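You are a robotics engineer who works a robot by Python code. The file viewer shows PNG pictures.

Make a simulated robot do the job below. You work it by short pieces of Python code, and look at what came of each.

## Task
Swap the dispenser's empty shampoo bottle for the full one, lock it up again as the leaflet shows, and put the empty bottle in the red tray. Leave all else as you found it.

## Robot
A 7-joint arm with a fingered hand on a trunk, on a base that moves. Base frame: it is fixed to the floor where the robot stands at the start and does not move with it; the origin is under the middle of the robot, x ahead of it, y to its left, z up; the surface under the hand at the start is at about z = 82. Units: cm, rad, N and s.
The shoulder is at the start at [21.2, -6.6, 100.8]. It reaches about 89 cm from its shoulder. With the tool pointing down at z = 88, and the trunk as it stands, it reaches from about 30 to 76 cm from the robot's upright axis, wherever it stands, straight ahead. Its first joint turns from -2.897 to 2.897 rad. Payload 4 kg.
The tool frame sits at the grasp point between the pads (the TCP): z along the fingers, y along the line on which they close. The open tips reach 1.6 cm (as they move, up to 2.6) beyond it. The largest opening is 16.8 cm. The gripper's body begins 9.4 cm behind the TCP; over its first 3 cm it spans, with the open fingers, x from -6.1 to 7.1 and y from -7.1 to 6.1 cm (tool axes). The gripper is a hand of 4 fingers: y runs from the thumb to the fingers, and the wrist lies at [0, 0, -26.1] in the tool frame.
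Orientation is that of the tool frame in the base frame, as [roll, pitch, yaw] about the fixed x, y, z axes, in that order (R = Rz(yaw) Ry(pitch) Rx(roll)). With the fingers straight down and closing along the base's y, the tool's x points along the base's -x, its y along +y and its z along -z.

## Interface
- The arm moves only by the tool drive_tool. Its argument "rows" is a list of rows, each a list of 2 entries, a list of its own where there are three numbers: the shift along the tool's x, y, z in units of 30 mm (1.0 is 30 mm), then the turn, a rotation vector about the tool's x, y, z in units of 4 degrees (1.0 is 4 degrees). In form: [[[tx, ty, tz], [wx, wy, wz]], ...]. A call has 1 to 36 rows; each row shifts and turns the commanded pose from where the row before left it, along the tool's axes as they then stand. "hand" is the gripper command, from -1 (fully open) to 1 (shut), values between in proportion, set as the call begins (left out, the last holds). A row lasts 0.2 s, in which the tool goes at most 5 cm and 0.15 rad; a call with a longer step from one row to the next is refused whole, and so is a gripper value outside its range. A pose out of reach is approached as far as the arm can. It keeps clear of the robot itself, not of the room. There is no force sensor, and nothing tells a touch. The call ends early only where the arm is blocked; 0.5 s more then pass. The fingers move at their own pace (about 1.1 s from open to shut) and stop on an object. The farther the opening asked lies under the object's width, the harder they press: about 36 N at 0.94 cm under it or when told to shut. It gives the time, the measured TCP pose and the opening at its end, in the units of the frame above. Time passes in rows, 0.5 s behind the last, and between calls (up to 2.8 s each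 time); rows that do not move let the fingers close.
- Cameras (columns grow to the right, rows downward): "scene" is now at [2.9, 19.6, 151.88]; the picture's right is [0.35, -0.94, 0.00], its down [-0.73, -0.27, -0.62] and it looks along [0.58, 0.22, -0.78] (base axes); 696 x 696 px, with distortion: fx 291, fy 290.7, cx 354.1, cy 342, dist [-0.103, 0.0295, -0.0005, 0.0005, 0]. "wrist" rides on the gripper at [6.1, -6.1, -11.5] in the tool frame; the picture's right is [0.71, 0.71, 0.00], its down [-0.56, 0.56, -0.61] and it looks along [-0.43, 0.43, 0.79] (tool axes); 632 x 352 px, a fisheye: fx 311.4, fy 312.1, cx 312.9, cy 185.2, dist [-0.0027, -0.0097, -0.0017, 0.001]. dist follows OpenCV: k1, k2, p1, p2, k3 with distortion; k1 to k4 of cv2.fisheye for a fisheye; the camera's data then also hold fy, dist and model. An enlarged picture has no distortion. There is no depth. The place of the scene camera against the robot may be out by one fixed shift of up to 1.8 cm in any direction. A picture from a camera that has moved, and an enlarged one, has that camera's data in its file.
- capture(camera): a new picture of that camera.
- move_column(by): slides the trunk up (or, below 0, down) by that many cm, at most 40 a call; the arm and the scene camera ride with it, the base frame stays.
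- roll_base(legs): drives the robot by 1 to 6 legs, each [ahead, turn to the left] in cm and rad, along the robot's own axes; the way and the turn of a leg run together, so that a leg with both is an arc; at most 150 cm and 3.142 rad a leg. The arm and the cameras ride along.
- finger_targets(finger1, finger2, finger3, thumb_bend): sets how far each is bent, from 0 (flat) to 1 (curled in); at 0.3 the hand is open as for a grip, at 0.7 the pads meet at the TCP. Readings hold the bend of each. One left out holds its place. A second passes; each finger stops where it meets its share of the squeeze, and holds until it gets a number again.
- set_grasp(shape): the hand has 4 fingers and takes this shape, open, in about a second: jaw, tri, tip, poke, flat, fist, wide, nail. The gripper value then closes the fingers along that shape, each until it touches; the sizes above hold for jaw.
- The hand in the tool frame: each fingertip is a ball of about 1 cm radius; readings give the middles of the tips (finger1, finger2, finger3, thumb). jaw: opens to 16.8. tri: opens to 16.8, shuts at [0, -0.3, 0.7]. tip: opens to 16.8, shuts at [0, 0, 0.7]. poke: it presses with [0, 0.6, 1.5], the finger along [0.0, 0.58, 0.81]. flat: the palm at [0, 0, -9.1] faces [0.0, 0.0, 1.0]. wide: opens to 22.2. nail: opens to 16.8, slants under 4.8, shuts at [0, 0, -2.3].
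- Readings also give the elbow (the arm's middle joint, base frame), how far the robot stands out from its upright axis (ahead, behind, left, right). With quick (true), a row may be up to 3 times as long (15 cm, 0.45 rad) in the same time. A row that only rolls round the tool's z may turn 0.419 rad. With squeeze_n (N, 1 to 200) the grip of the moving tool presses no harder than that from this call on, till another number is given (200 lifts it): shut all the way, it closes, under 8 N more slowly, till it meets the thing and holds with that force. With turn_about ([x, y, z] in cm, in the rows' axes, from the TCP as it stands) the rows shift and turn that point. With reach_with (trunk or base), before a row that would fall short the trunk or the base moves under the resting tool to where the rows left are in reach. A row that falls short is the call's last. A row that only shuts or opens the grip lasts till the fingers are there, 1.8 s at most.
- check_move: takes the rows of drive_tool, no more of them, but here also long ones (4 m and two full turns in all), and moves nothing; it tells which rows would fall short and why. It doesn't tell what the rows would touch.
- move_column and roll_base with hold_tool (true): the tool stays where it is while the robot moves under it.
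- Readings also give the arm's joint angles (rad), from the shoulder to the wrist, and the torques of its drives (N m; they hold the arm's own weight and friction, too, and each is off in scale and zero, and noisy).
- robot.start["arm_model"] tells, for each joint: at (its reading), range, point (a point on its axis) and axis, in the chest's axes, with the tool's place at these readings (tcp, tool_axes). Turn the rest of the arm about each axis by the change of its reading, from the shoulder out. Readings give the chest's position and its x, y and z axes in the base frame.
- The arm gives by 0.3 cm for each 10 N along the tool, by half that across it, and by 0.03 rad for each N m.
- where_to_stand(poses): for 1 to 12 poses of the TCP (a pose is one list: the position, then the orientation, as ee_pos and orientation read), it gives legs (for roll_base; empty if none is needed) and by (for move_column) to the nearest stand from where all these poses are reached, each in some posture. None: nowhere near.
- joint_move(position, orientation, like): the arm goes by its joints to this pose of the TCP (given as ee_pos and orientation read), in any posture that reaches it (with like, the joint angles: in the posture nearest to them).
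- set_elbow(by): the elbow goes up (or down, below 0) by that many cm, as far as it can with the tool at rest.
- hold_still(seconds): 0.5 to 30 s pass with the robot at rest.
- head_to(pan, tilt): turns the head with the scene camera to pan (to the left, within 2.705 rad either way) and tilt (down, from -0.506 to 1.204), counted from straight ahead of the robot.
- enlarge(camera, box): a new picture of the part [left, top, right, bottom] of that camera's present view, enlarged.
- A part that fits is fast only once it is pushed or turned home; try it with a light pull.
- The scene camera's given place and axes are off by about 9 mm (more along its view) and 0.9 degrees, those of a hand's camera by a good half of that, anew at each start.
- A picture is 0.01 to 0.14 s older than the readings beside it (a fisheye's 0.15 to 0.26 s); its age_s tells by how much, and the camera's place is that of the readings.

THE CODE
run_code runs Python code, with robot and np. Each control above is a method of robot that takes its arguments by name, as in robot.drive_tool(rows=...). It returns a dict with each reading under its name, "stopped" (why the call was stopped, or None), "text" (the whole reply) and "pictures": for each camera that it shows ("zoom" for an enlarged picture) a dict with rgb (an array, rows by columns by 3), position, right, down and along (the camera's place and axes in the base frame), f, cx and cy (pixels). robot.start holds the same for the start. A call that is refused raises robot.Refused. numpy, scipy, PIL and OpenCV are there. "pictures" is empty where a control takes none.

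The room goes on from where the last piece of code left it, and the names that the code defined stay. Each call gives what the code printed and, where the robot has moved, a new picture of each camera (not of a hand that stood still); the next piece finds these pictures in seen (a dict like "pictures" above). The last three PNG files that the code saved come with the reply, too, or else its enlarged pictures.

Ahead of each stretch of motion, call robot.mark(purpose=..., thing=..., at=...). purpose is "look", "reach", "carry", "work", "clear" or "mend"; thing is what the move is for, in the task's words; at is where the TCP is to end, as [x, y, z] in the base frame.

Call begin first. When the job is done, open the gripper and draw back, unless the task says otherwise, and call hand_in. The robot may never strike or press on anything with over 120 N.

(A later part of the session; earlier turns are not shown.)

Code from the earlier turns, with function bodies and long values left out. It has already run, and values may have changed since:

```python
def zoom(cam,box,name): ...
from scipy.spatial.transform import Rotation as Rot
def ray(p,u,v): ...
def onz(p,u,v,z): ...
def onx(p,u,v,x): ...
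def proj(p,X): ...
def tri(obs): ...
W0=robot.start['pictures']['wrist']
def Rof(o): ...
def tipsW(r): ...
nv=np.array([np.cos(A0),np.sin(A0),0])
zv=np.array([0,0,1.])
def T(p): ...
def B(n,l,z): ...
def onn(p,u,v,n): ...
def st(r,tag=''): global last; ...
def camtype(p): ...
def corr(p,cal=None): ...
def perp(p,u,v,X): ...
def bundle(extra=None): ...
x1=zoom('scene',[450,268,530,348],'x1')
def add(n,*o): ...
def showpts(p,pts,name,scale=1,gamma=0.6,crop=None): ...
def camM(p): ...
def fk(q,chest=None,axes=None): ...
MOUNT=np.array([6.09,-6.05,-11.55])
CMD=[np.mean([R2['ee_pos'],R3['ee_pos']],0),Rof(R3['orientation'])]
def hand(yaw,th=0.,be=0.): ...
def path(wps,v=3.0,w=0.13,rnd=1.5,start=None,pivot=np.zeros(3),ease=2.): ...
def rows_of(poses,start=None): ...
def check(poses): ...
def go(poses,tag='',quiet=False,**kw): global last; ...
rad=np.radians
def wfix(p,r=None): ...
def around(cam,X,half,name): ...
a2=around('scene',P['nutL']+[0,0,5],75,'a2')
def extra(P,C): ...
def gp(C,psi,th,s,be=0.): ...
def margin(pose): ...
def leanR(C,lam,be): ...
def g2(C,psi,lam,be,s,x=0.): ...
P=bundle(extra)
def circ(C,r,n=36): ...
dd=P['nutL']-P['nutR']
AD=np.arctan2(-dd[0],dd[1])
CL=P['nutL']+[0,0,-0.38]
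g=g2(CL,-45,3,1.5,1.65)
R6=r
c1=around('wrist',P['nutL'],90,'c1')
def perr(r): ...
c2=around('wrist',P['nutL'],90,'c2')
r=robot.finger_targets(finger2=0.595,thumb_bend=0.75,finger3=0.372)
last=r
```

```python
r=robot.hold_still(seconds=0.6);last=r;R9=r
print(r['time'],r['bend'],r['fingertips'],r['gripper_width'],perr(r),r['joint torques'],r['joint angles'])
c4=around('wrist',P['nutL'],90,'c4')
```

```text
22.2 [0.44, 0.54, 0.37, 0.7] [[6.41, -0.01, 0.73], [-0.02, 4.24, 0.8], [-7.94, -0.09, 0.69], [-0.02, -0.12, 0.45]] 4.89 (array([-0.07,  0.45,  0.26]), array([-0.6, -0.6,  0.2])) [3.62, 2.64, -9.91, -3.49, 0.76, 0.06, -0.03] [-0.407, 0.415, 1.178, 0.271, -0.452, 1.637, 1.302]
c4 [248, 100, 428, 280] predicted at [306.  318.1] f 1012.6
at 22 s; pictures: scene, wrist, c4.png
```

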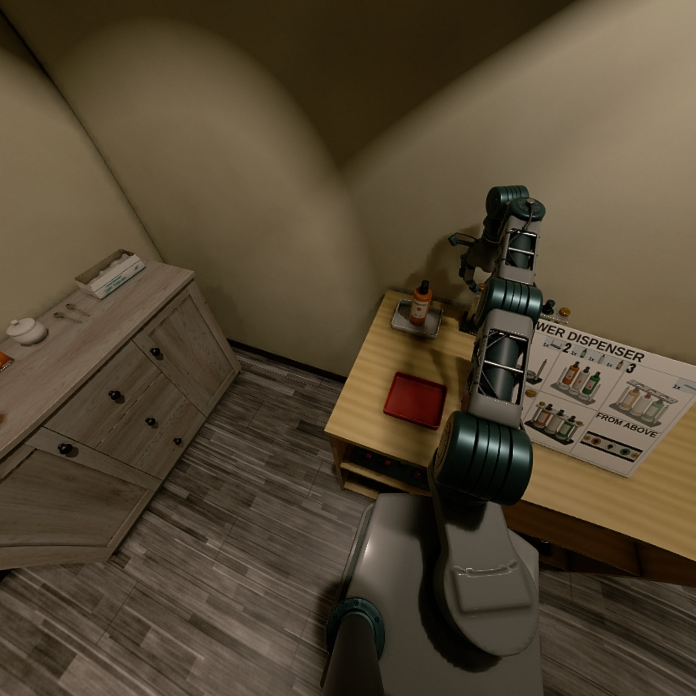

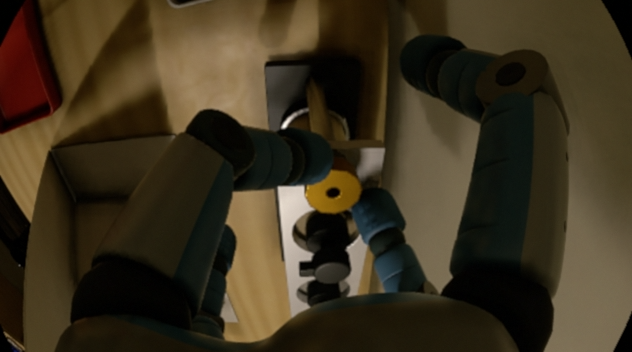

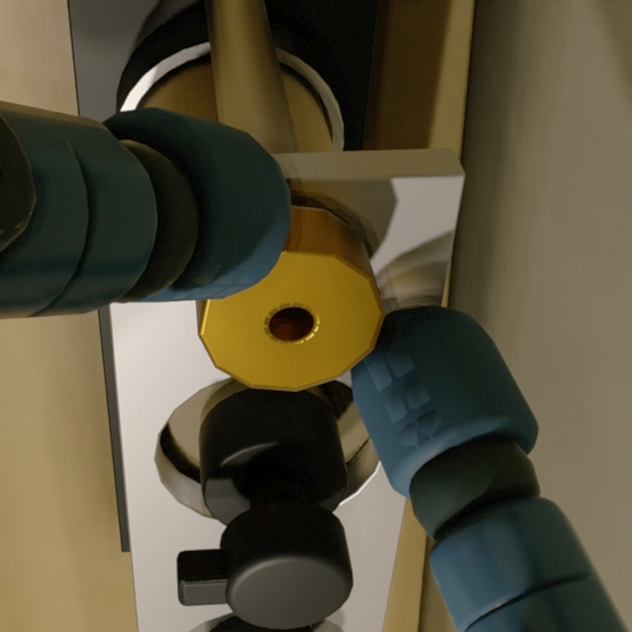

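```python
def fs(r): print(r['time'],r['bend'],r['fingertips'],perr(r),r['joint torques'])
for i in range(3):
    r=robot.hold_still(seconds=0.5);last=r;fs(r)
R10=r
c5=around('wrist',P['nutL'],90,'c5')
print([T(t).round(2) for t in tipsW(r)])
```

```text
22.8 [0.44, 0.55, 0.37, 0.7] [[6.41, -0.01, 0.73], [0.08, 4.02, 0.91], [-7.94, -0.09, 0.69], [-0.09, -0.22, 0.48]] (array([0.05, 0.31, 0.3 ]), array([-0.5, -0.5,  0.2])) [2.13, 2.67, -9.33, -3.15, 0.38, 0.96, 0.14]
23.3 [0.44, 0.55, 0.37, 0.7] [[6.41, -0.01, 0.73], [0.08, 4.02, 0.91], [-7.94, -0.09, 0.69], [-0.09, -0.22, 0.48]] (array([0.02, 0.33, 0.31]), array([-0.5, -0.5,  0.2])) [3.0, 2.12, -9.65, -2.94, 0.63, 0.64, 0.02]
23.8 [0.44, 0.55, 0.37, 0.7] [[6.41, -0.01, 0.73], [0.08, 4.02, 0.91], [-7.94, -0.09, 0.69], [0.04, -0.11, 0.48]] (array([0.02, 0.34, 0.31]), array([-0.5, -0.5,  0.2])) [2.78, 2.48, -9.56, -3.11, 0.5, 0.62, 0.08]
c5 [247, 98, 427, 278] predicted at [304.1 317.6] f 1014.0
[array([90.01, 27.16, 98.01]), array([87.85, 19.98, 97.9 ]), array([79.1 , 17.85, 97.62]), array([85.11, 23.09, 98.07])]
at 24 s; pictures: scene, wrist, c5.png
```

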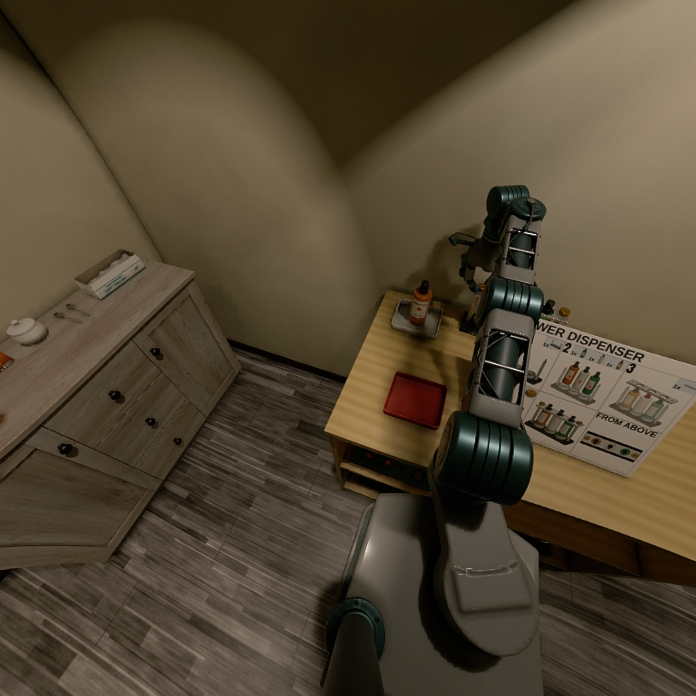

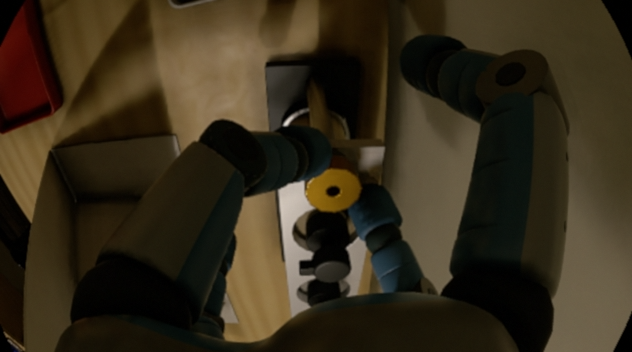

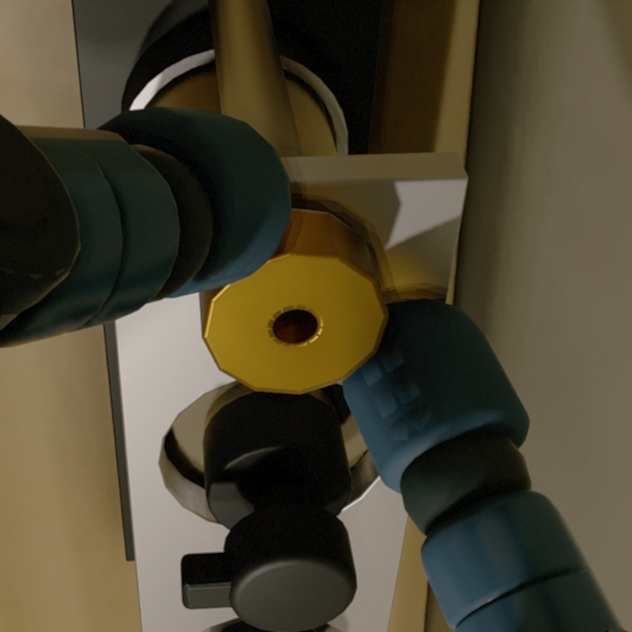

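```python
add('nutL',(c1,303,330),(c2,288,321),(c5,295,326)); add('plateBL',(c1,480,178),(c2,466,168),(c5,468,179)); add('pump1',(c2,288,592),(c5,293,592))
def toolpose(p,C=None):
    "tool pose that belongs to a wrist picture"
    Mc=np.array([[.7071,.7071,0],[-.5578,.5578,-.6146],[-.4346,.4346,.7888]]).T
    Rt=camM(p)@Mc.T;return np.array(p['position'])-Rt@MOUNT,Rt
def intool(p,X): o,Rt=toolpose(p);return Rt.T@(X-o)
def extra2(P,C):
    e=list(extra(P,C))
    e.append((intool(c5,P['nutL'])[1]-1.92)/0.12)
    o,Rt=toolpose(W0)
    uv=proj(C(W0),[o+Rt@[4.65,-4.65,0.7],o+Rt@[-4.65,4.65,0.7]])
    e+= [(uv[0,0]-311.4)/1.2,(uv[1,0]-313)/1.2]
    return np.array(e)
import io,contextlib
def qb(ex,show=('nutL','nutR','plateFL','plateBL','plateFR','pump1','pump2','pump3','tblFL','baseFL')):
    s=io.StringIO()
    with contextlib.redirect_stdout(s): P=bundle(ex)
    print('\n'.join(l for l in s.getvalue().split('\n') if l.split(' ')[0] in ('cost',)+tuple(show)))
    return P
P=qb(extra2)
print('nut in tool',intool(c5,P['nutL']),intool(c1,P['nutL']))
```

```text
cost 32.44409773508923 229 s [-0.082  0.604 -0.003] [ 0.089 -0.208  0.19 ] w [0.114 0.306 0.353] [ 0.294 -0.274 -0.227]
nutL [86.094 21.384 98.171] [0.046 0.072 0.172] [0.07, 0.07, 0.02, 0.07, 0.04, 0.04, 0.15, 0.05, 0.09, 0.03]
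plateFL [83.481 23.072 96.478] [0.09  0.078 0.185] [0.02, 0.05, 0.06, 0.09, 0.04, 0.08]
baseFL [81.908 23.406 81.814] [0.298 0.118 0.288] [0.04, 0.13, 0.09]
tblFL [35.473 51.186 81.813] [0.149 0.165 0.284] [0.35, 0.05, 0.01]
pump1 [85.751 16.8   99.64 ] [0.06  0.071 0.171] [0.04, 0.02, 0.03, 0.09, 0.05, 0.12, 0.1, 0.04]
pump2 [85.216  9.536 99.66 ] [0.091 0.076 0.176] [0.08, 0.03, 0.16, 0.1, 0.04]
nutR [84.295 -2.368 98.171] [0.15  0.085 0.174] [0.12, 0.02, 0.03]
pump3 [84.641  2.31  99.665] [0.125 0.106 0.181] [0.1, 0.08, 0.07]
plateFR [81.437 -3.677 96.478] [0.163 0.091 0.187] [0.03, 0.01]
plateBL [89.028 22.635 96.48 ] [0.059 0.082 0.183] [0.01, 0.05, 0.12, 0.05, 0.08, 0.06]
nut in tool [-0.226  1.792  0.465] [-0.064  1.613  0.293]
at 24 s; pictures: none, as the robot has not moved
```

```python
CL=P['nutL']+[0,0,-0.3]
pm=CMD[0]+B(0.03,0.33,0.28)
PIV=CMD[1].T@(CL-pm);print(PIV)
LAM,BE=3.3,1.5
def gpose(C,psi,piv,lam=None,be=None):
    Rm=leanR(C,LAM if lam is None else lam,BE if be is None else be)@hand(AD+rad(psi));return (C-Rm@np.array(piv),Rm)
def arc(C0,C1,psi0,psi1,piv0,piv1=None,w=8.,ease=1.5,lam=None,be=None):
    piv1=piv0 if piv1 is None else piv1
    N=int(np.ceil(abs(psi1-psi0)/w+ease));k=20
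    t=np.linspace(0,N,N*k+1);vel=np.minimum(1,np.minimum(t,N-t)/min(ease,N/2));u=np.concatenate([[0],np.cumsum((vel[1:]+vel[:-1])/2)]);u/=u[-1]
    return [gpose(C0+(C1-C0)*a,psi0+(psi1-psi0)*a,np.array(piv0)+(np.array(piv1)-piv0)*a,lam,be) for a in u[k::k]]
ps=arc(CL,CL,-45,-5,PIV,w=6)
robot.mark(purpose='work',thing='left nut of the dispenser',at=[round(float(x),1) for x in ps[-1][0]])
r=go(ps,'turn');R11=r
d1=around('wrist',P['nutL'],90,'d1')
```

```text
[-0.328  1.808  0.731]
turn t 26.0 stop None T [84.26 22.2  98.84] err [-0.07  0.18  0.36] rot [-0.2 -0.7 -0.1] q [-0.344, 0.389, 1.133, 0.347, -0.775, 1.599, 0.895] tq [1.86, 0.77, -10.8, -3.92, 0.52, -0.16, -0.12] tips [[6.41, -0.01, 0.73], [0.01, 3.91, 1.1], [-7.94, -0.09, 0.69], [-0.04, -0.2, 0.67]] chest z 110.89
d1 [240, 103, 420, 283] predicted at [311.3 310.3] f 1019.2
at 26 s; pictures: scene, wrist, d1.png
```

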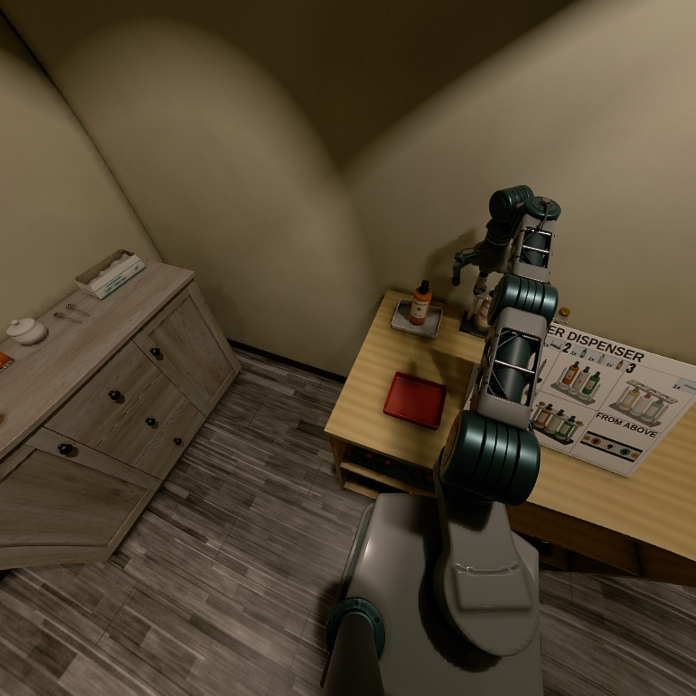

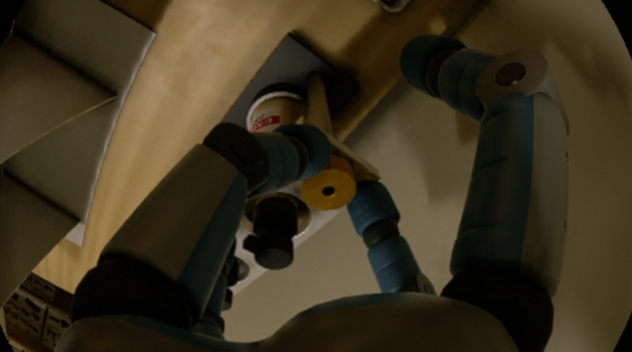

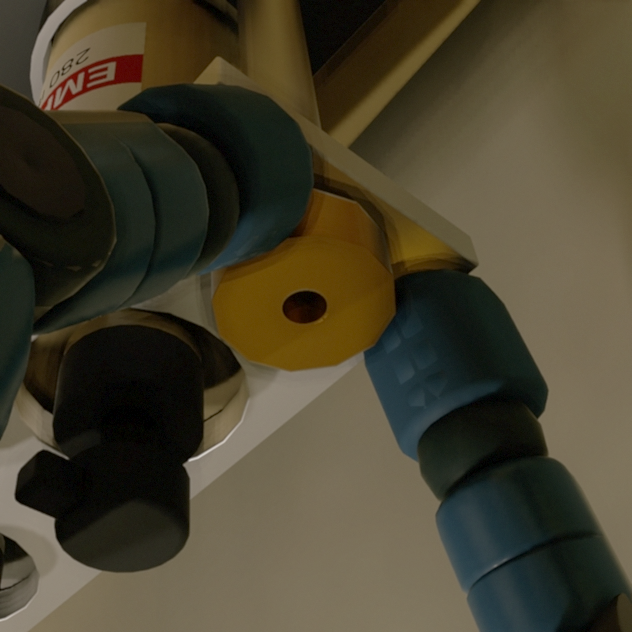

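```python
ps=arc(CL,CL+[0,0,0.1],-5,42,PIV,w=7)
robot.mark(purpose='work',thing='left nut of the dispenser',at=[round(float(x),1) for x in ps[-1][0]])
r=go(ps,'turn');R12=r
d2=around('wrist',P['nutL'],90,'d2')
d3=around('scene',P['nutL']+[0,-2,2],45,'d3')
print([T(t).round(2) for t in tipsW(r)])
```

```text
turn t 28.3 stop None T [84.35 20.52 99.08] err [-0.07 -0.04  0.46] rot [ 0.2 -0.1 -0.2] q [-0.131, 0.15, 1.11, 0.384, -0.834, 1.595, 0.162] tq [0.5, -0.53, -11.01, -4.23, 0.41, -1.21, 0.0] tips [[6.41, -0.01, 0.73], [-0.02, 3.93, 1.23], [-7.94, -0.09, 0.69], [0.02, -0.31, 0.73]] chest z 110.78
d2 [245, 99, 425, 279] predicted at [305.8 310.6] f 1015.5
d3 [445, 238, 535, 328] predicted at [344.6 356.3] f 2063.2
[array([80.51, 25.6 , 98.02]), array([87.55, 22.87, 98.  ]), array([89.12, 14.14, 98.79]), array([84.13, 20.33, 98.34])]
at 28 s; pictures: scene, wrist, d2.png, d3.png
```

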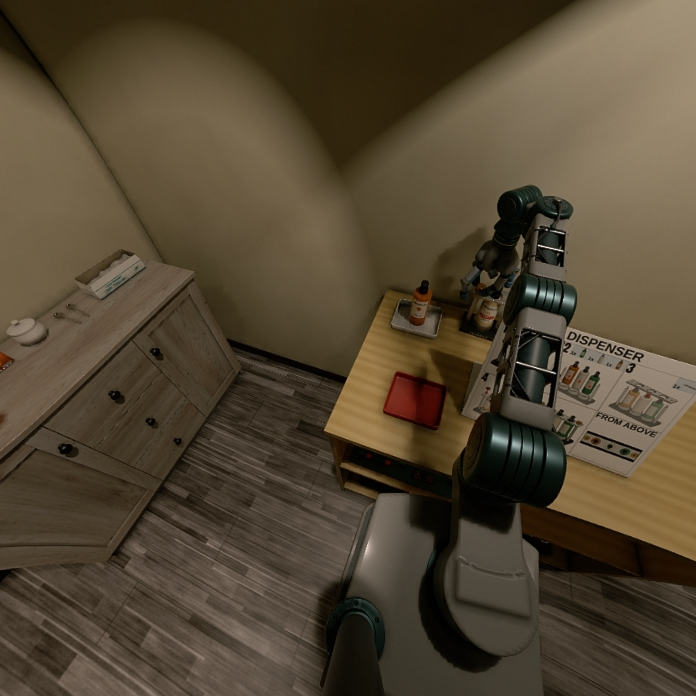

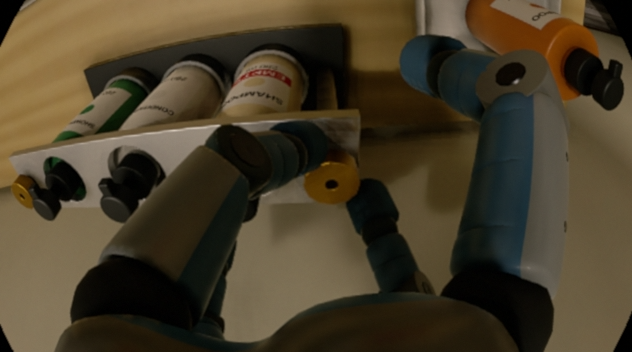

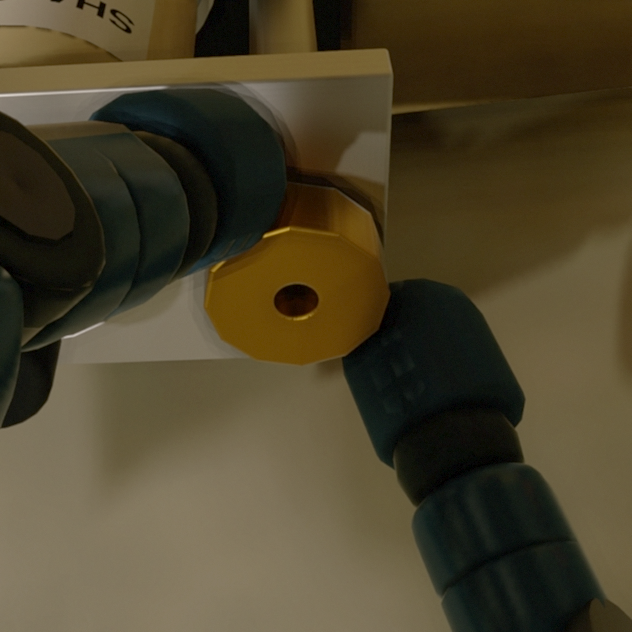

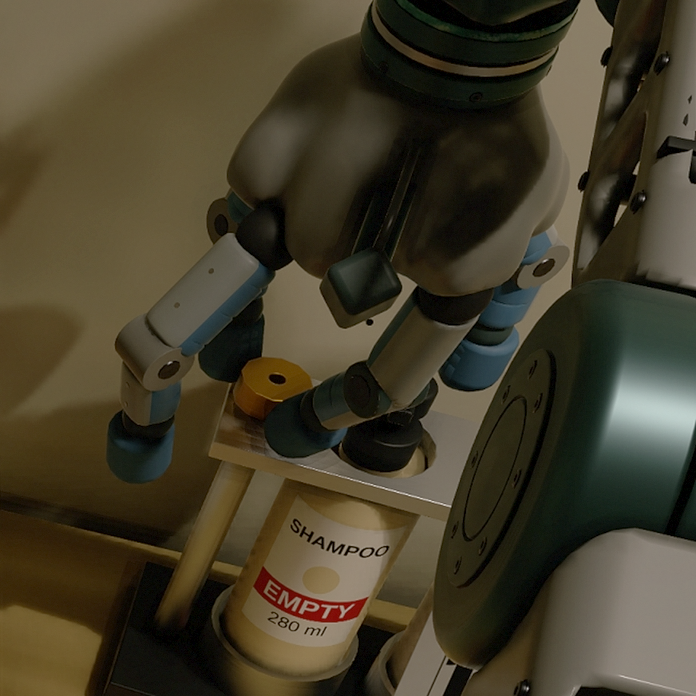

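```python
def nuth(p,hole,corner,nut='nutL',cn='plateFL'):
    "height of the nut's top, with the camera's offset taken out at a plate corner"
    q=corr(p);d=proj(q,P[cn])[0]-np.array(corner);o,dv=ray(q,*(np.array(hole)+d))
    t=((P[nut]-o)[:2]@dv[:2])/(dv[:2]@dv[:2]);X=o+t*dv;return round(X[2]-P[cn][2],2),round(np.linalg.norm((X-P[nut])[:2]),2)
print(nuth(x1,(277,165),(207,237)),nuth(a2,(306,423),(269,459)),nuth(d3,(276,379),(214,440)))
OPEN=dict(finger2=0.52,thumb_bend=0.69);SHUT=dict(finger2=0.595,thumb_bend=0.75)
robot.mark(purpose='work',thing='left nut of the dispenser',at=[round(float(x),1) for x in gpose(CL,-45,PIV)[0]])
r=robot.finger_targets(**OPEN);last=r;fs(r)
PIV2=np.array([-0.1,1.85,0.7])
CL=P['nutL']+[0,0,-0.55]
ps=arc(P['nutL']+[0,0,-0.2],CL,42,-45,PIV,PIV2,w=8.3,be=1.0)
r=go(ps,'back')
e1=around('wrist',P['nutL'],90,'e1')
r=robot.finger_targets(**SHUT);last=r;fs(r)
r=robot.hold_still(seconds=0.6);last=r;fs(r)
e2=around('wrist',P['nutL'],90,'e2')
```

```text
(np.float64(1.7), np.float64(0.05)) (np.float64(1.56), np.float64(0.0)) (np.float64(1.61), np.float64(0.0))
29.6 [0.44, 0.53, 0.37, 0.7] [[6.41, -0.01, 0.73], [0.03, 4.46, 1.14], [-7.94, -0.09, 0.69], [-0.01, -0.13, 0.78]] (array([-0.16, -0.  ,  0.31]), array([-0. ,  0.2, -0.1])) [-0.55, -0.27, -11.21, -4.91, 0.24, -2.15, 0.04]
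back t 32.5 stop None T [85.3  23.03 98.79] err [0.37 0.17 0.55] rot [-0.  -0.8  1.2] q [-0.41, 0.428, 1.134, 0.344, -0.452, 1.593, 1.278] tq [0.08, 0.79, -7.38, -0.39, 0.45, 3.69, 0.8] tips [[6.41, -0.01, 0.73], [-0.03, 4.93, 1.31], [-7.94, -0.09, 0.69], [-0.02, -0.18, 0.75]] chest z 110.93
e1 [240, 100, 420, 280] predicted at [308.3 316.1] f 1019.9
33.8 [0.44, 0.5, 0.37, 0.7] [[6.41, -0.01, 0.73], [-0.01, 5.04, 1.06], [-7.94, -0.09, 0.69], [0.02, 0.03, 0.44]] (array([0.29, 0.26, 0.31]), array([-0.3, -0.8,  0.7])) [1.44, 1.79, -10.11, -2.38, 0.61, 1.96, 0.37]
34.4 [0.44, 0.5, 0.37, 0.74] [[6.41, -0.01, 0.73], [-0.01, 5.04, 1.06], [-7.94, -0.09, 0.69], [0.04, -0.04, 0.24]] (array([0.31, 0.24, 0.29]), array([-0.5, -1. ,  0.6])) [1.49, 1.86, -9.86, -3.19, 0.42, 2.05, 0.35]
e2 [242, 104, 422, 284] predicted at [307. 314.] f 1017.7
at 34 s; pictures: scene, wrist, e1.png, e2.png
```

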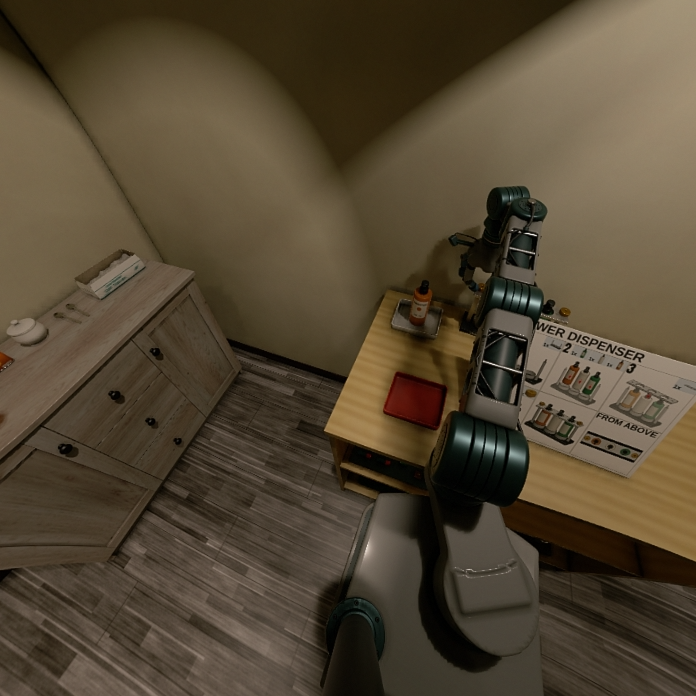

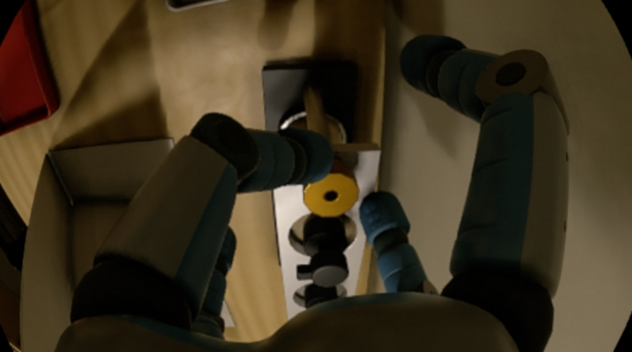

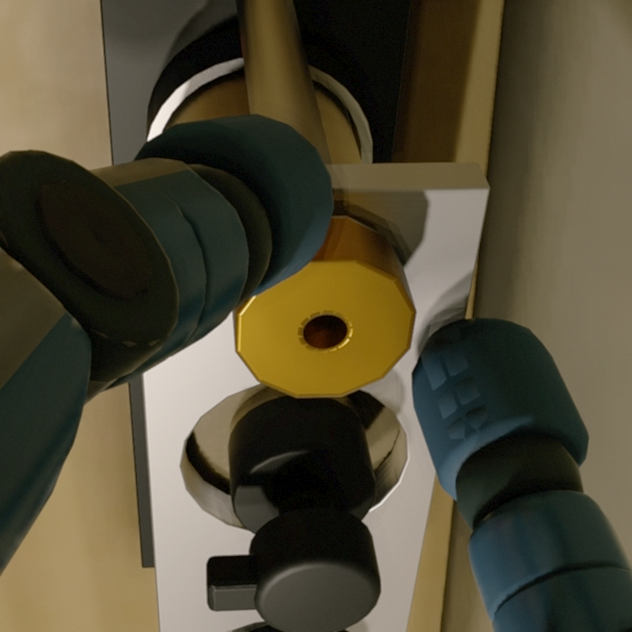

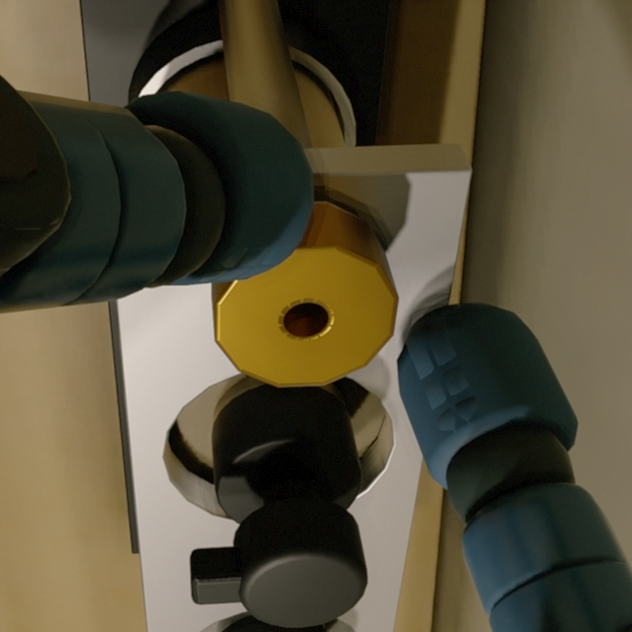

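```python
robot.mark(purpose='mend',thing='left nut of the dispenser',at=[round(float(x),1) for x in CMD[0]])
r=robot.finger_targets(finger2=0.47,thumb_bend=0.63);last=r;fs(r)
LAM,BE=4.5,1.0
PIV=np.array([-0.1,1.15,0.7]);CL=P['nutL']+[0,0,-0.3]
g=gpose(CL,-45,PIV);print(margin(g))
r=go(path([g],v=1),'shift');fs(r)
r=robot.hold_still(seconds=0.5);last=r;fs(r)
e3=around('wrist',P['nutL'],90,'e3')
```

```text
35.6 [0.44, 0.45, 0.37, 0.63] [[6.41, -0.01, 0.73], [0.03, 6.2, 0.86], [-7.94, -0.09, 0.69], [0.02, -2.4, 0.65]] (array([ 0.06,  0.08, -0.19]), array([-0. , -0.1,  0.1])) [0.16, 0.21, -13.13, -5.49, 0.13, -0.04, 0.02]
1.7297850218828046
shift t 36.7 stop None T [85.47 22.13 98.42] err [ 0.11 -0.2  -0.09] rot [-0.1 -0.   0. ] q [-0.436, 0.48, 1.152, 0.326, -0.473, 1.585, 1.292] tq [-0.01, 0.04, -13.27, -5.43, -0.04, -0.29, -0.03] tips [[6.41, -0.01, 0.73], [-0.05, 5.81, 0.68], [-7.94, -0.09, 0.69], [-0.01, -2.36, 0.55]] chest z 110.92
36.7 [0.44, 0.47, 0.37, 0.63] [[6.41, -0.01, 0.73], [-0.05, 5.81, 0.68], [-7.94, -0.09, 0.69], [-0.01, -2.36, 0.55]] (array([ 0.11, -0.2 , -0.09]), array([-0.1, -0. ,  0. ])) [-0.01, 0.04, -13.27, -5.43, -0.04, -0.29, -0.03]
37.2 [0.44, 0.47, 0.37, 0.63] [[6.41, -0.01, 0.73], [-0.05, 5.81, 0.68], [-7.94, -0.09, 0.69], [-0.01, -2.36, 0.55]] (array([ 0.13, -0.16, -0.11]), array([ 0. , -0. ,  0.1])) [0.4, 0.19, -12.92, -5.67, 0.13, -0.13, 0.01]
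e3 [235, 92, 415, 272] predicted at [311.6 318.6] f 1024.3
at 37 s; pictures: scene, wrist, e3.png
```

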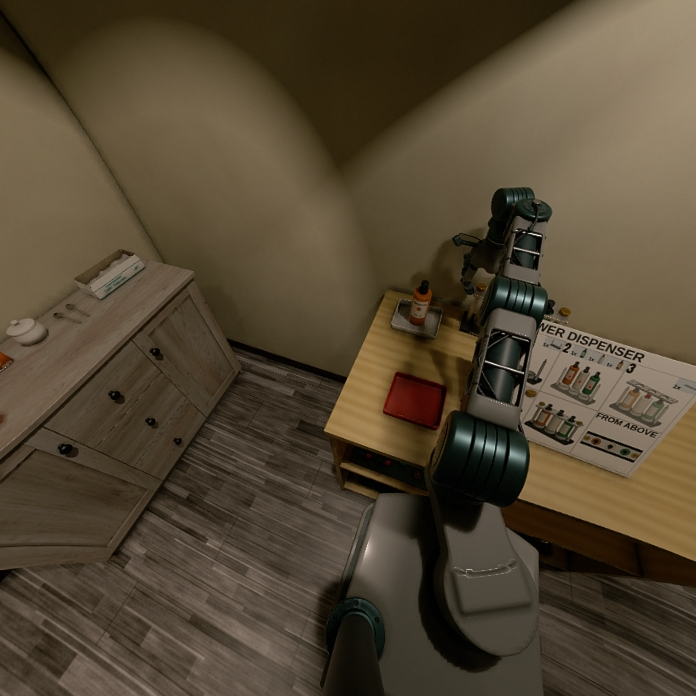

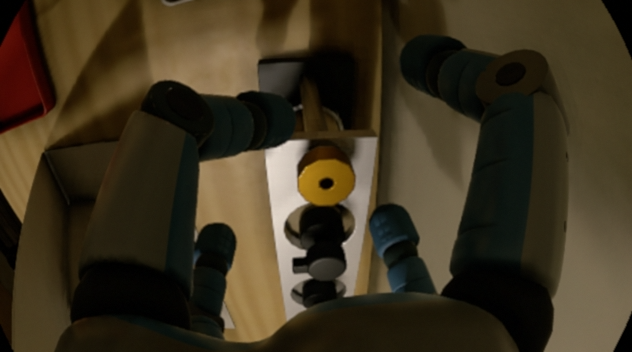

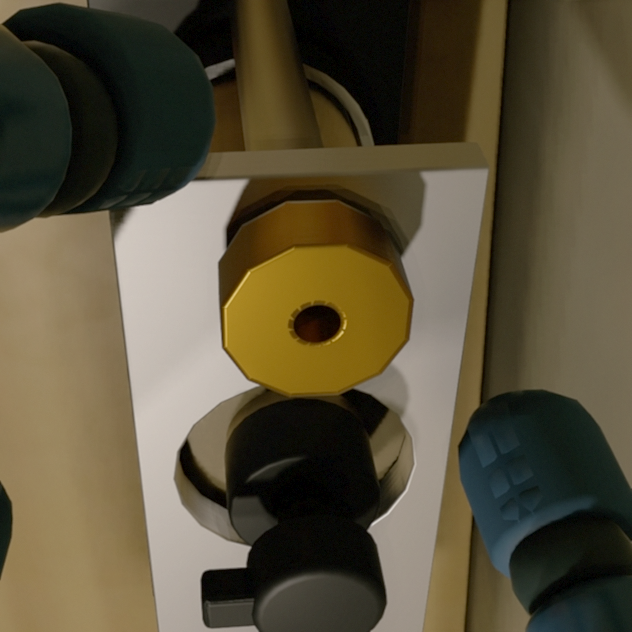

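```python
SHUT=dict(finger2=0.635,thumb_bend=0.71)
robot.mark(purpose='work',thing='left nut of the dispenser',at=[round(float(x),1) for x in gpose(CL,42,PIV)[0]])
r=robot.finger_targets(**SHUT);last=r;fs(r)
for i in range(3):
    prev=r;r=robot.hold_still(seconds=0.5);last=r;fs(r)
    if np.abs(np.array(r['fingertips'])-prev['fingertips']).max()<0.12: break
e4=around('wrist',P['nutL'],90,'e4')
```

```text
38.4 [0.44, 0.52, 0.37, 0.72] [[6.41, -0.01, 0.73], [0.02, 4.5, 0.94], [-7.94, -0.09, 0.69], [-0.07, -0.59, 0.49]] (array([ 0.31,  0.48, -0.12]), array([ 0.1, -0.5,  0.4])) [3.2, 3.75, -12.47, -5.12, 0.46, 2.23, 0.07]
38.9 [0.44, 0.53, 0.37, 0.69] [[6.41, -0.01, 0.73], [-0.01, 4.37, 0.96], [-7.94, -0.09, 0.69], [-0.02, -0.83, 0.48]] (array([ 0.26,  0.45, -0.02]), array([-0. , -0.8,  0.3])) [2.94, 3.16, -12.48, -4.52, 0.42, 2.7, 0.06]
39.4 [0.44, 0.53, 0.37, 0.69] [[6.41, -0.01, 0.73], [-0.01, 4.37, 0.96], [-7.94, -0.09, 0.69], [-0.02, -0.83, 0.48]] (array([ 0.26,  0.45, -0.02]), array([-0. , -0.8,  0.3])) [3.15, 3.12, -12.59, -4.46, 0.52, 2.7, 0.04]
e4 [229, 100, 409, 280] predicted at [320.3 317.1] f 1027.3
at 39 s; pictures: scene, wrist, e4.png
```

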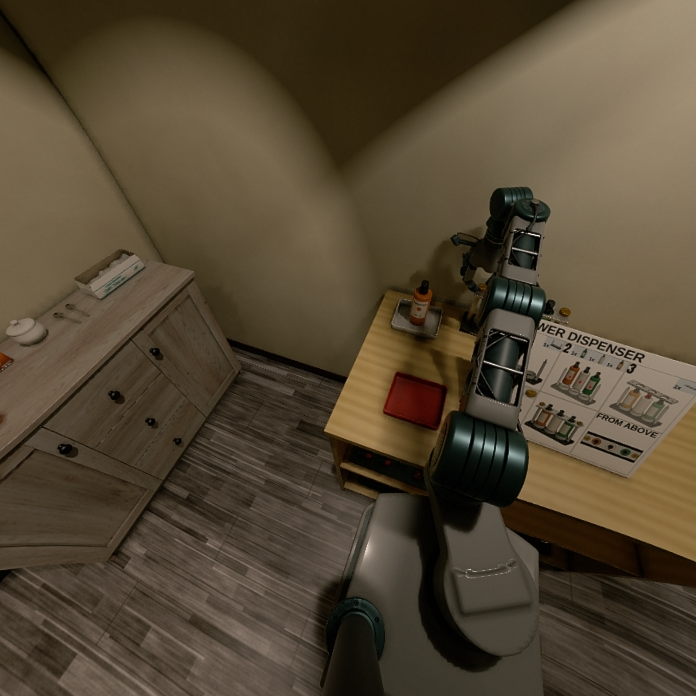

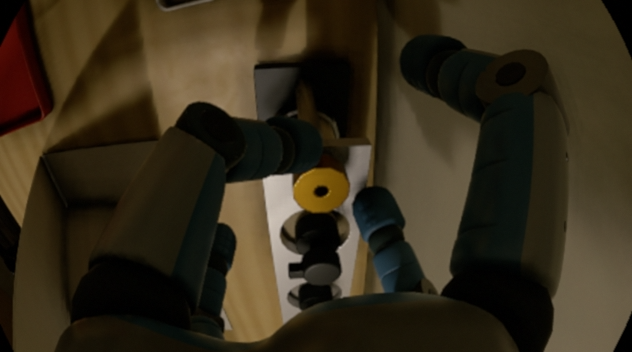

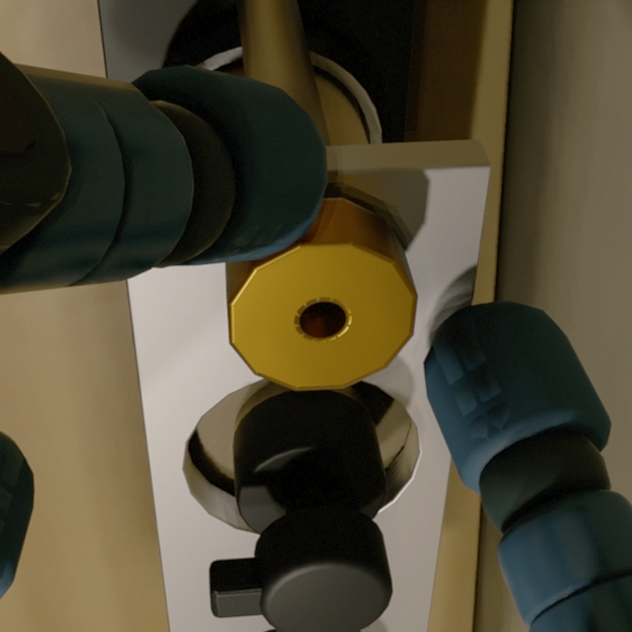

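```python
CL=P['nutL']+[0,0,0.15]
robot.mark(purpose='mend',thing='left nut of the dispenser',at=[round(float(x),1) for x in gpose(CL,-45,PIV)[0]])
r=go(path([gpose(CL,-45,PIV)],v=1,ease=1),'up')
def settle(n=3):
    global last
    for i in range(n):
        prev=last;last=robot.hold_still(seconds=0.5);fs(last)
        if np.abs(np.array(last['fingertips'])-prev['fingertips']).max()<0.15: break
r=robot.finger_targets(**SHUT);last=r;fs(r);settle()
e5=around('wrist',P['nutL'],90,'e5')
```

```text
up t 40.2 stop None T [85.25 22.31 98.86] err [-0.12 -0.02 -0.1 ] rot [ 0.  -0.2  0.2] q [-0.433, 0.473, 1.136, 0.34, -0.468, 1.583, 1.288] tq [0.84, 0.75, -12.83, -5.2, 0.29, 0.22, 0.05] tips [[6.41, -0.01, 0.73], [0.01, 3.45, 0.75], [-7.94, -0.09, 0.69], [0.08, -1.04, 0.88]] chest z 110.96
41.5 [0.44, 0.59, 0.37, 0.7] [[6.41, -0.01, 0.73], [-0.05, 3.13, 0.84], [-7.94, -0.09, 0.69], [0.03, -0.6, 0.91]] (array([-0.12,  0.14,  0.1 ]), array([-0. , -0.1,  0.2])) [1.45, 0.6, -11.25, -4.17, 0.29, 0.1, -0.06]
42.0 [0.44, 0.59, 0.37, 0.7] [[6.41, -0.01, 0.73], [-0.05, 3.13, 0.84], [-7.94, -0.09, 0.69], [0.03, -0.6, 0.91]] (array([-0.12,  0.15,  0.1 ]), array([-0. , -0.1,  0.1])) [1.16, 0.91, -11.49, -4.25, 0.28, 0.13, 0.0]
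e5 [239, 88, 419, 268] predicted at [307.8 321.6] f 1020.6
at 42 s; pictures: scene, wrist, e5.png
```

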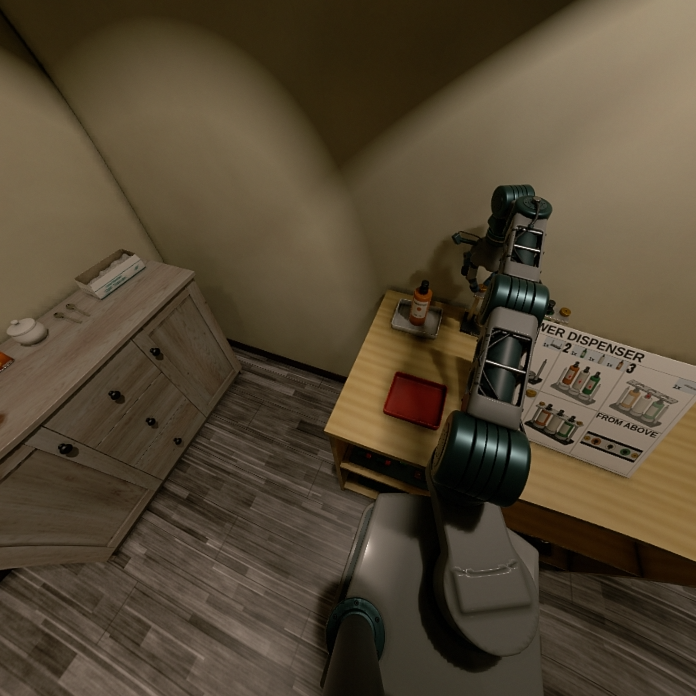

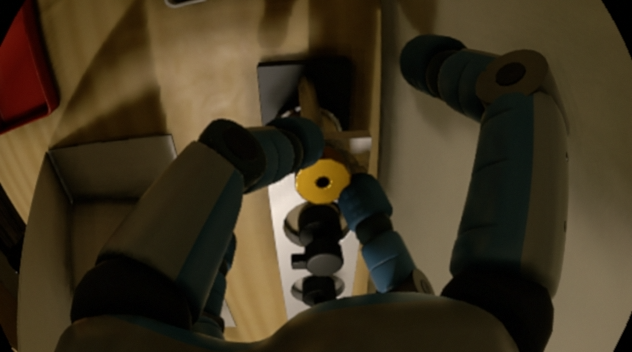

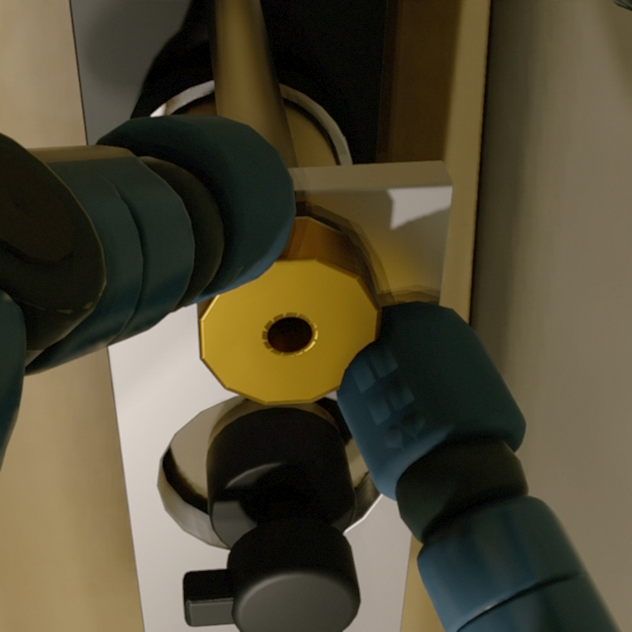

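```python
ps=arc(CL,CL,-45,42,PIV+[0,0.1,0],w=8.3)
robot.mark(purpose='work',thing='left nut of the dispenser',at=[round(float(x),1) for x in ps[-1][0]])
r=go(ps,'turn')
f1=around('wrist',P['nutL'],70,'f1')
f2=around('scene',P['nutL'],20,'f2')
print([T(t).round(2) for t in tipsW(r)])
```

```text
turn t 44.8 stop None T [84.87 20.51 98.95] err [-0.12 -0.2   0.01] rot [-0.3  0.4 -0.1] q [-0.127, 0.147, 1.115, 0.37, -0.813, 1.588, 0.138] tq [0.35, -0.44, -13.51, -6.87, 0.27, -1.76, 0.05] tips [[6.41, -0.01, 0.73], [-0.01, 3.31, 0.92], [-7.94, -0.09, 0.69], [-0.02, -0.54, 0.76]] chest z 110.95
f1 [263, 110, 403, 250] predicted at [309.6 319.6] f 1343.4
f2 [461, 265, 501, 305] predicted at [356.7 364.3] f 4126.3
[array([81.03, 25.57, 97.86]), array([87.56, 22.5 , 98.2 ]), array([89.67, 14.15, 98.7 ]), array([84.51, 20.15, 98.17])]
at 45 s; pictures: scene, wrist, f1.png, f2.png
```

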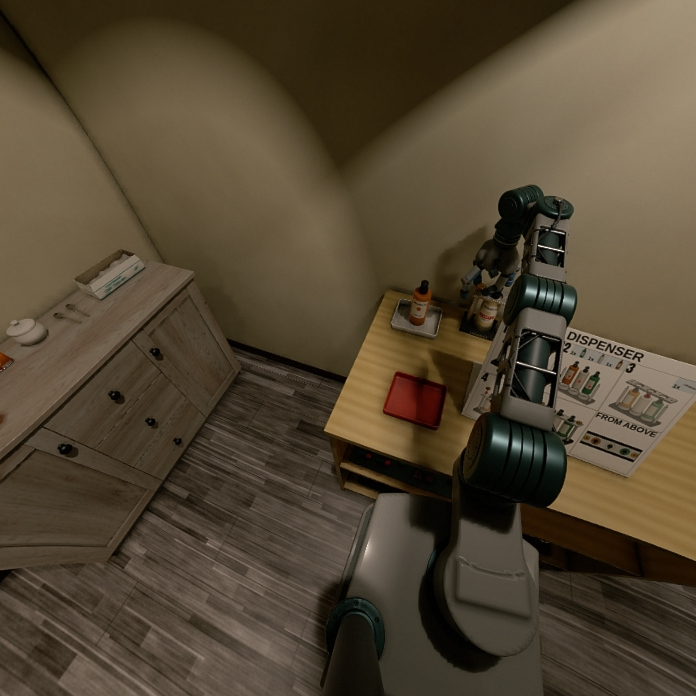

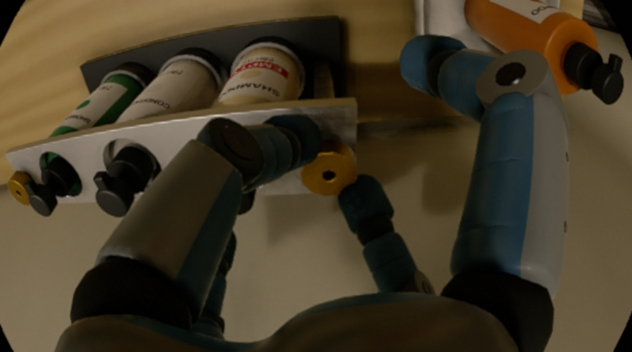

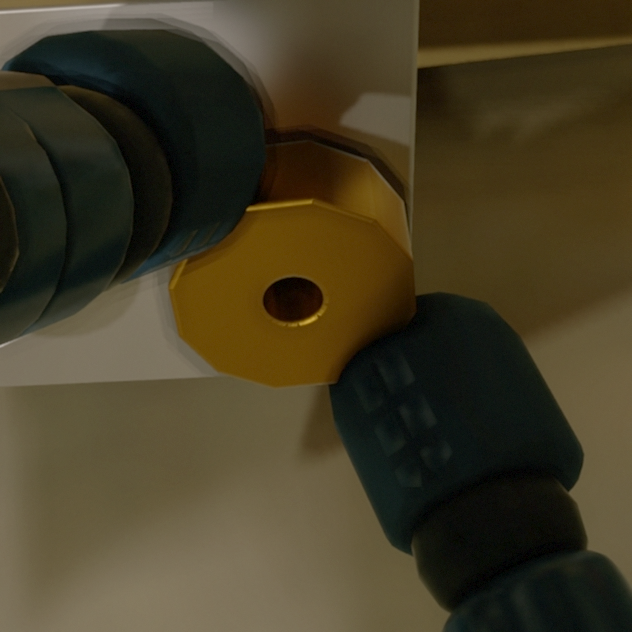

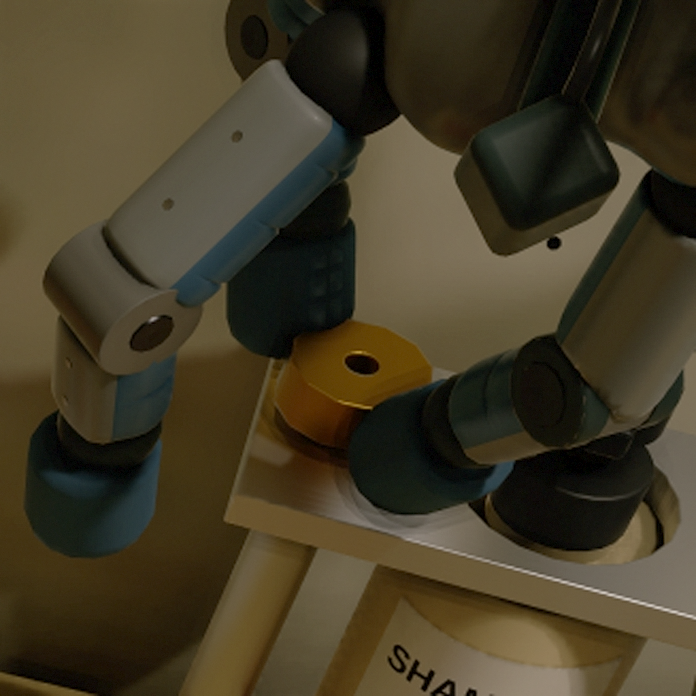

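```python
print(nuth(f2,(362,363),(233,497)))
OPEN=dict(finger2=0.52,thumb_bend=0.64)
def fopen(**kw):
    global last
    last=robot.finger_targets(**(kw or OPEN));fs(last)
    t=last['fingertips'];assert t[1][1]>4.1 and t[3][1]<-1.7,'not open'
def fshut(**kw):
    global last
    last=robot.finger_targets(**(kw or SHUT));fs(last)
    for i in range(4):
        prev=last;last=robot.hold_still(seconds=0.5)
        if np.abs(np.array(last['fingertips'])-prev['fingertips']).max()<0.15: break
    fs(last);t=last['fingertips'];assert t[1][1]-t[3][1]<4.6,'not shut'
def back(C0,C1,psi0,psi1,piv,hop=0.35,w=16):
    ps=arc(C0,C1,psi0,psi1,piv,w=w,ease=2);n=len(ps)
    ps=[(p+zv*hop*min(1,2.5*(i+1)/n,4*(n-1-i)/n),Rm) for i,(p,Rm) in enumerate(ps)]
    return go(ps,'back',quick=True)
PIV=np.array([-0.1,1.25,0.7]);CL=P['nutL']+[0,0,0.1]-0.08*nv
robot.mark(purpose='work',thing='left nut of the dispenser',at=[round(float(x),1) for x in gpose(CL,42,PIV)[0]])
fopen();back(CL,CL,42,-45,PIV);fshut()
r=go(arc(CL,CL,-45,42,PIV,w=8.3),'turn')
f3=around('wrist',P['nutL'],70,'f3')
f4=around('scene',P['nutL'],20,'f4')
```

```text
(np.float64(1.92), np.float64(0.0))
46.0 [0.44, 0.52, 0.37, 0.64] [[6.41, -0.01, 0.73], [-0.02, 4.77, 0.74], [-7.94, -0.09, 0.69], [-0.04, -2.15, 0.6]] (array([ 0.06, -0.03,  0.14]), array([-0. , -0. , -0.2])) [0.37, 0.04, -12.82, -5.37, 0.05, -0.09, 0.03]
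back t 47.9 stop None T [85.26 22.24 98.94] err [ 0.04 -0.16  0.04] rot [ 0.2 -0.1 -0.1] q [-0.442, 0.482, 1.126, 0.361, -0.442, 1.576, 1.267] tq [0.06, 0.3, -13.02, -5.79, -0.05, -0.19, 0.06] tips [[6.41, -0.01, 0.73], [-0.02, 4.77, 0.74], [-7.94, -0.09, 0.69], [-0.06, -2.23, 0.61]] chest z 110.95
49.2 [0.44, 0.59, 0.37, 0.7] [[6.41, -0.01, 0.73], [0.01, 3.1, 0.98], [-7.94, -0.09, 0.69], [0.01, -0.92, 0.73]] (array([ 0.26, -0.18, -0.06]), array([ 0.1, -0.2,  0.2])) [-0.64, -0.08, -12.07, -4.82, -0.3, 0.59, 0.05]
50.2 [0.44, 0.59, 0.37, 0.7] [[6.41, -0.01, 0.73], [-0.09, 3.21, 1.08], [-7.94, -0.09, 0.69], [-0.08, -0.82, 0.54]] (array([ 0.24, -0.13, -0.09]), array([-0. , -0.2,  0.1])) [-0.78, -0.58, -12.17, -4.9, -0.18, 0.3, 0.0]
turn t 53.0 stop None T [85.01 20.85 98.97] err [0.1  0.14 0.08] rot [ 0.1 -0.2  0.1] q [-0.119, 0.133, 1.101, 0.38, -0.808, 1.581, 0.134] tq [1.4, 0.71, -12.03, -4.4, 0.23, 0.71, 0.0] tips [[6.41, -0.01, 0.73], [0.04, 3.12, 0.9], [-7.94, -0.09, 0.69], [0.01, -1.03, 0.73]] chest z 110.35
f3 [257, 108, 397, 248] predicted at [306.6 318.9] f 1349.8
f4 [462, 264, 502, 304] predicted at [355.6 361.5] f 4126.3
at 53 s; pictures: scene, wrist, f3.png, f4.png
```

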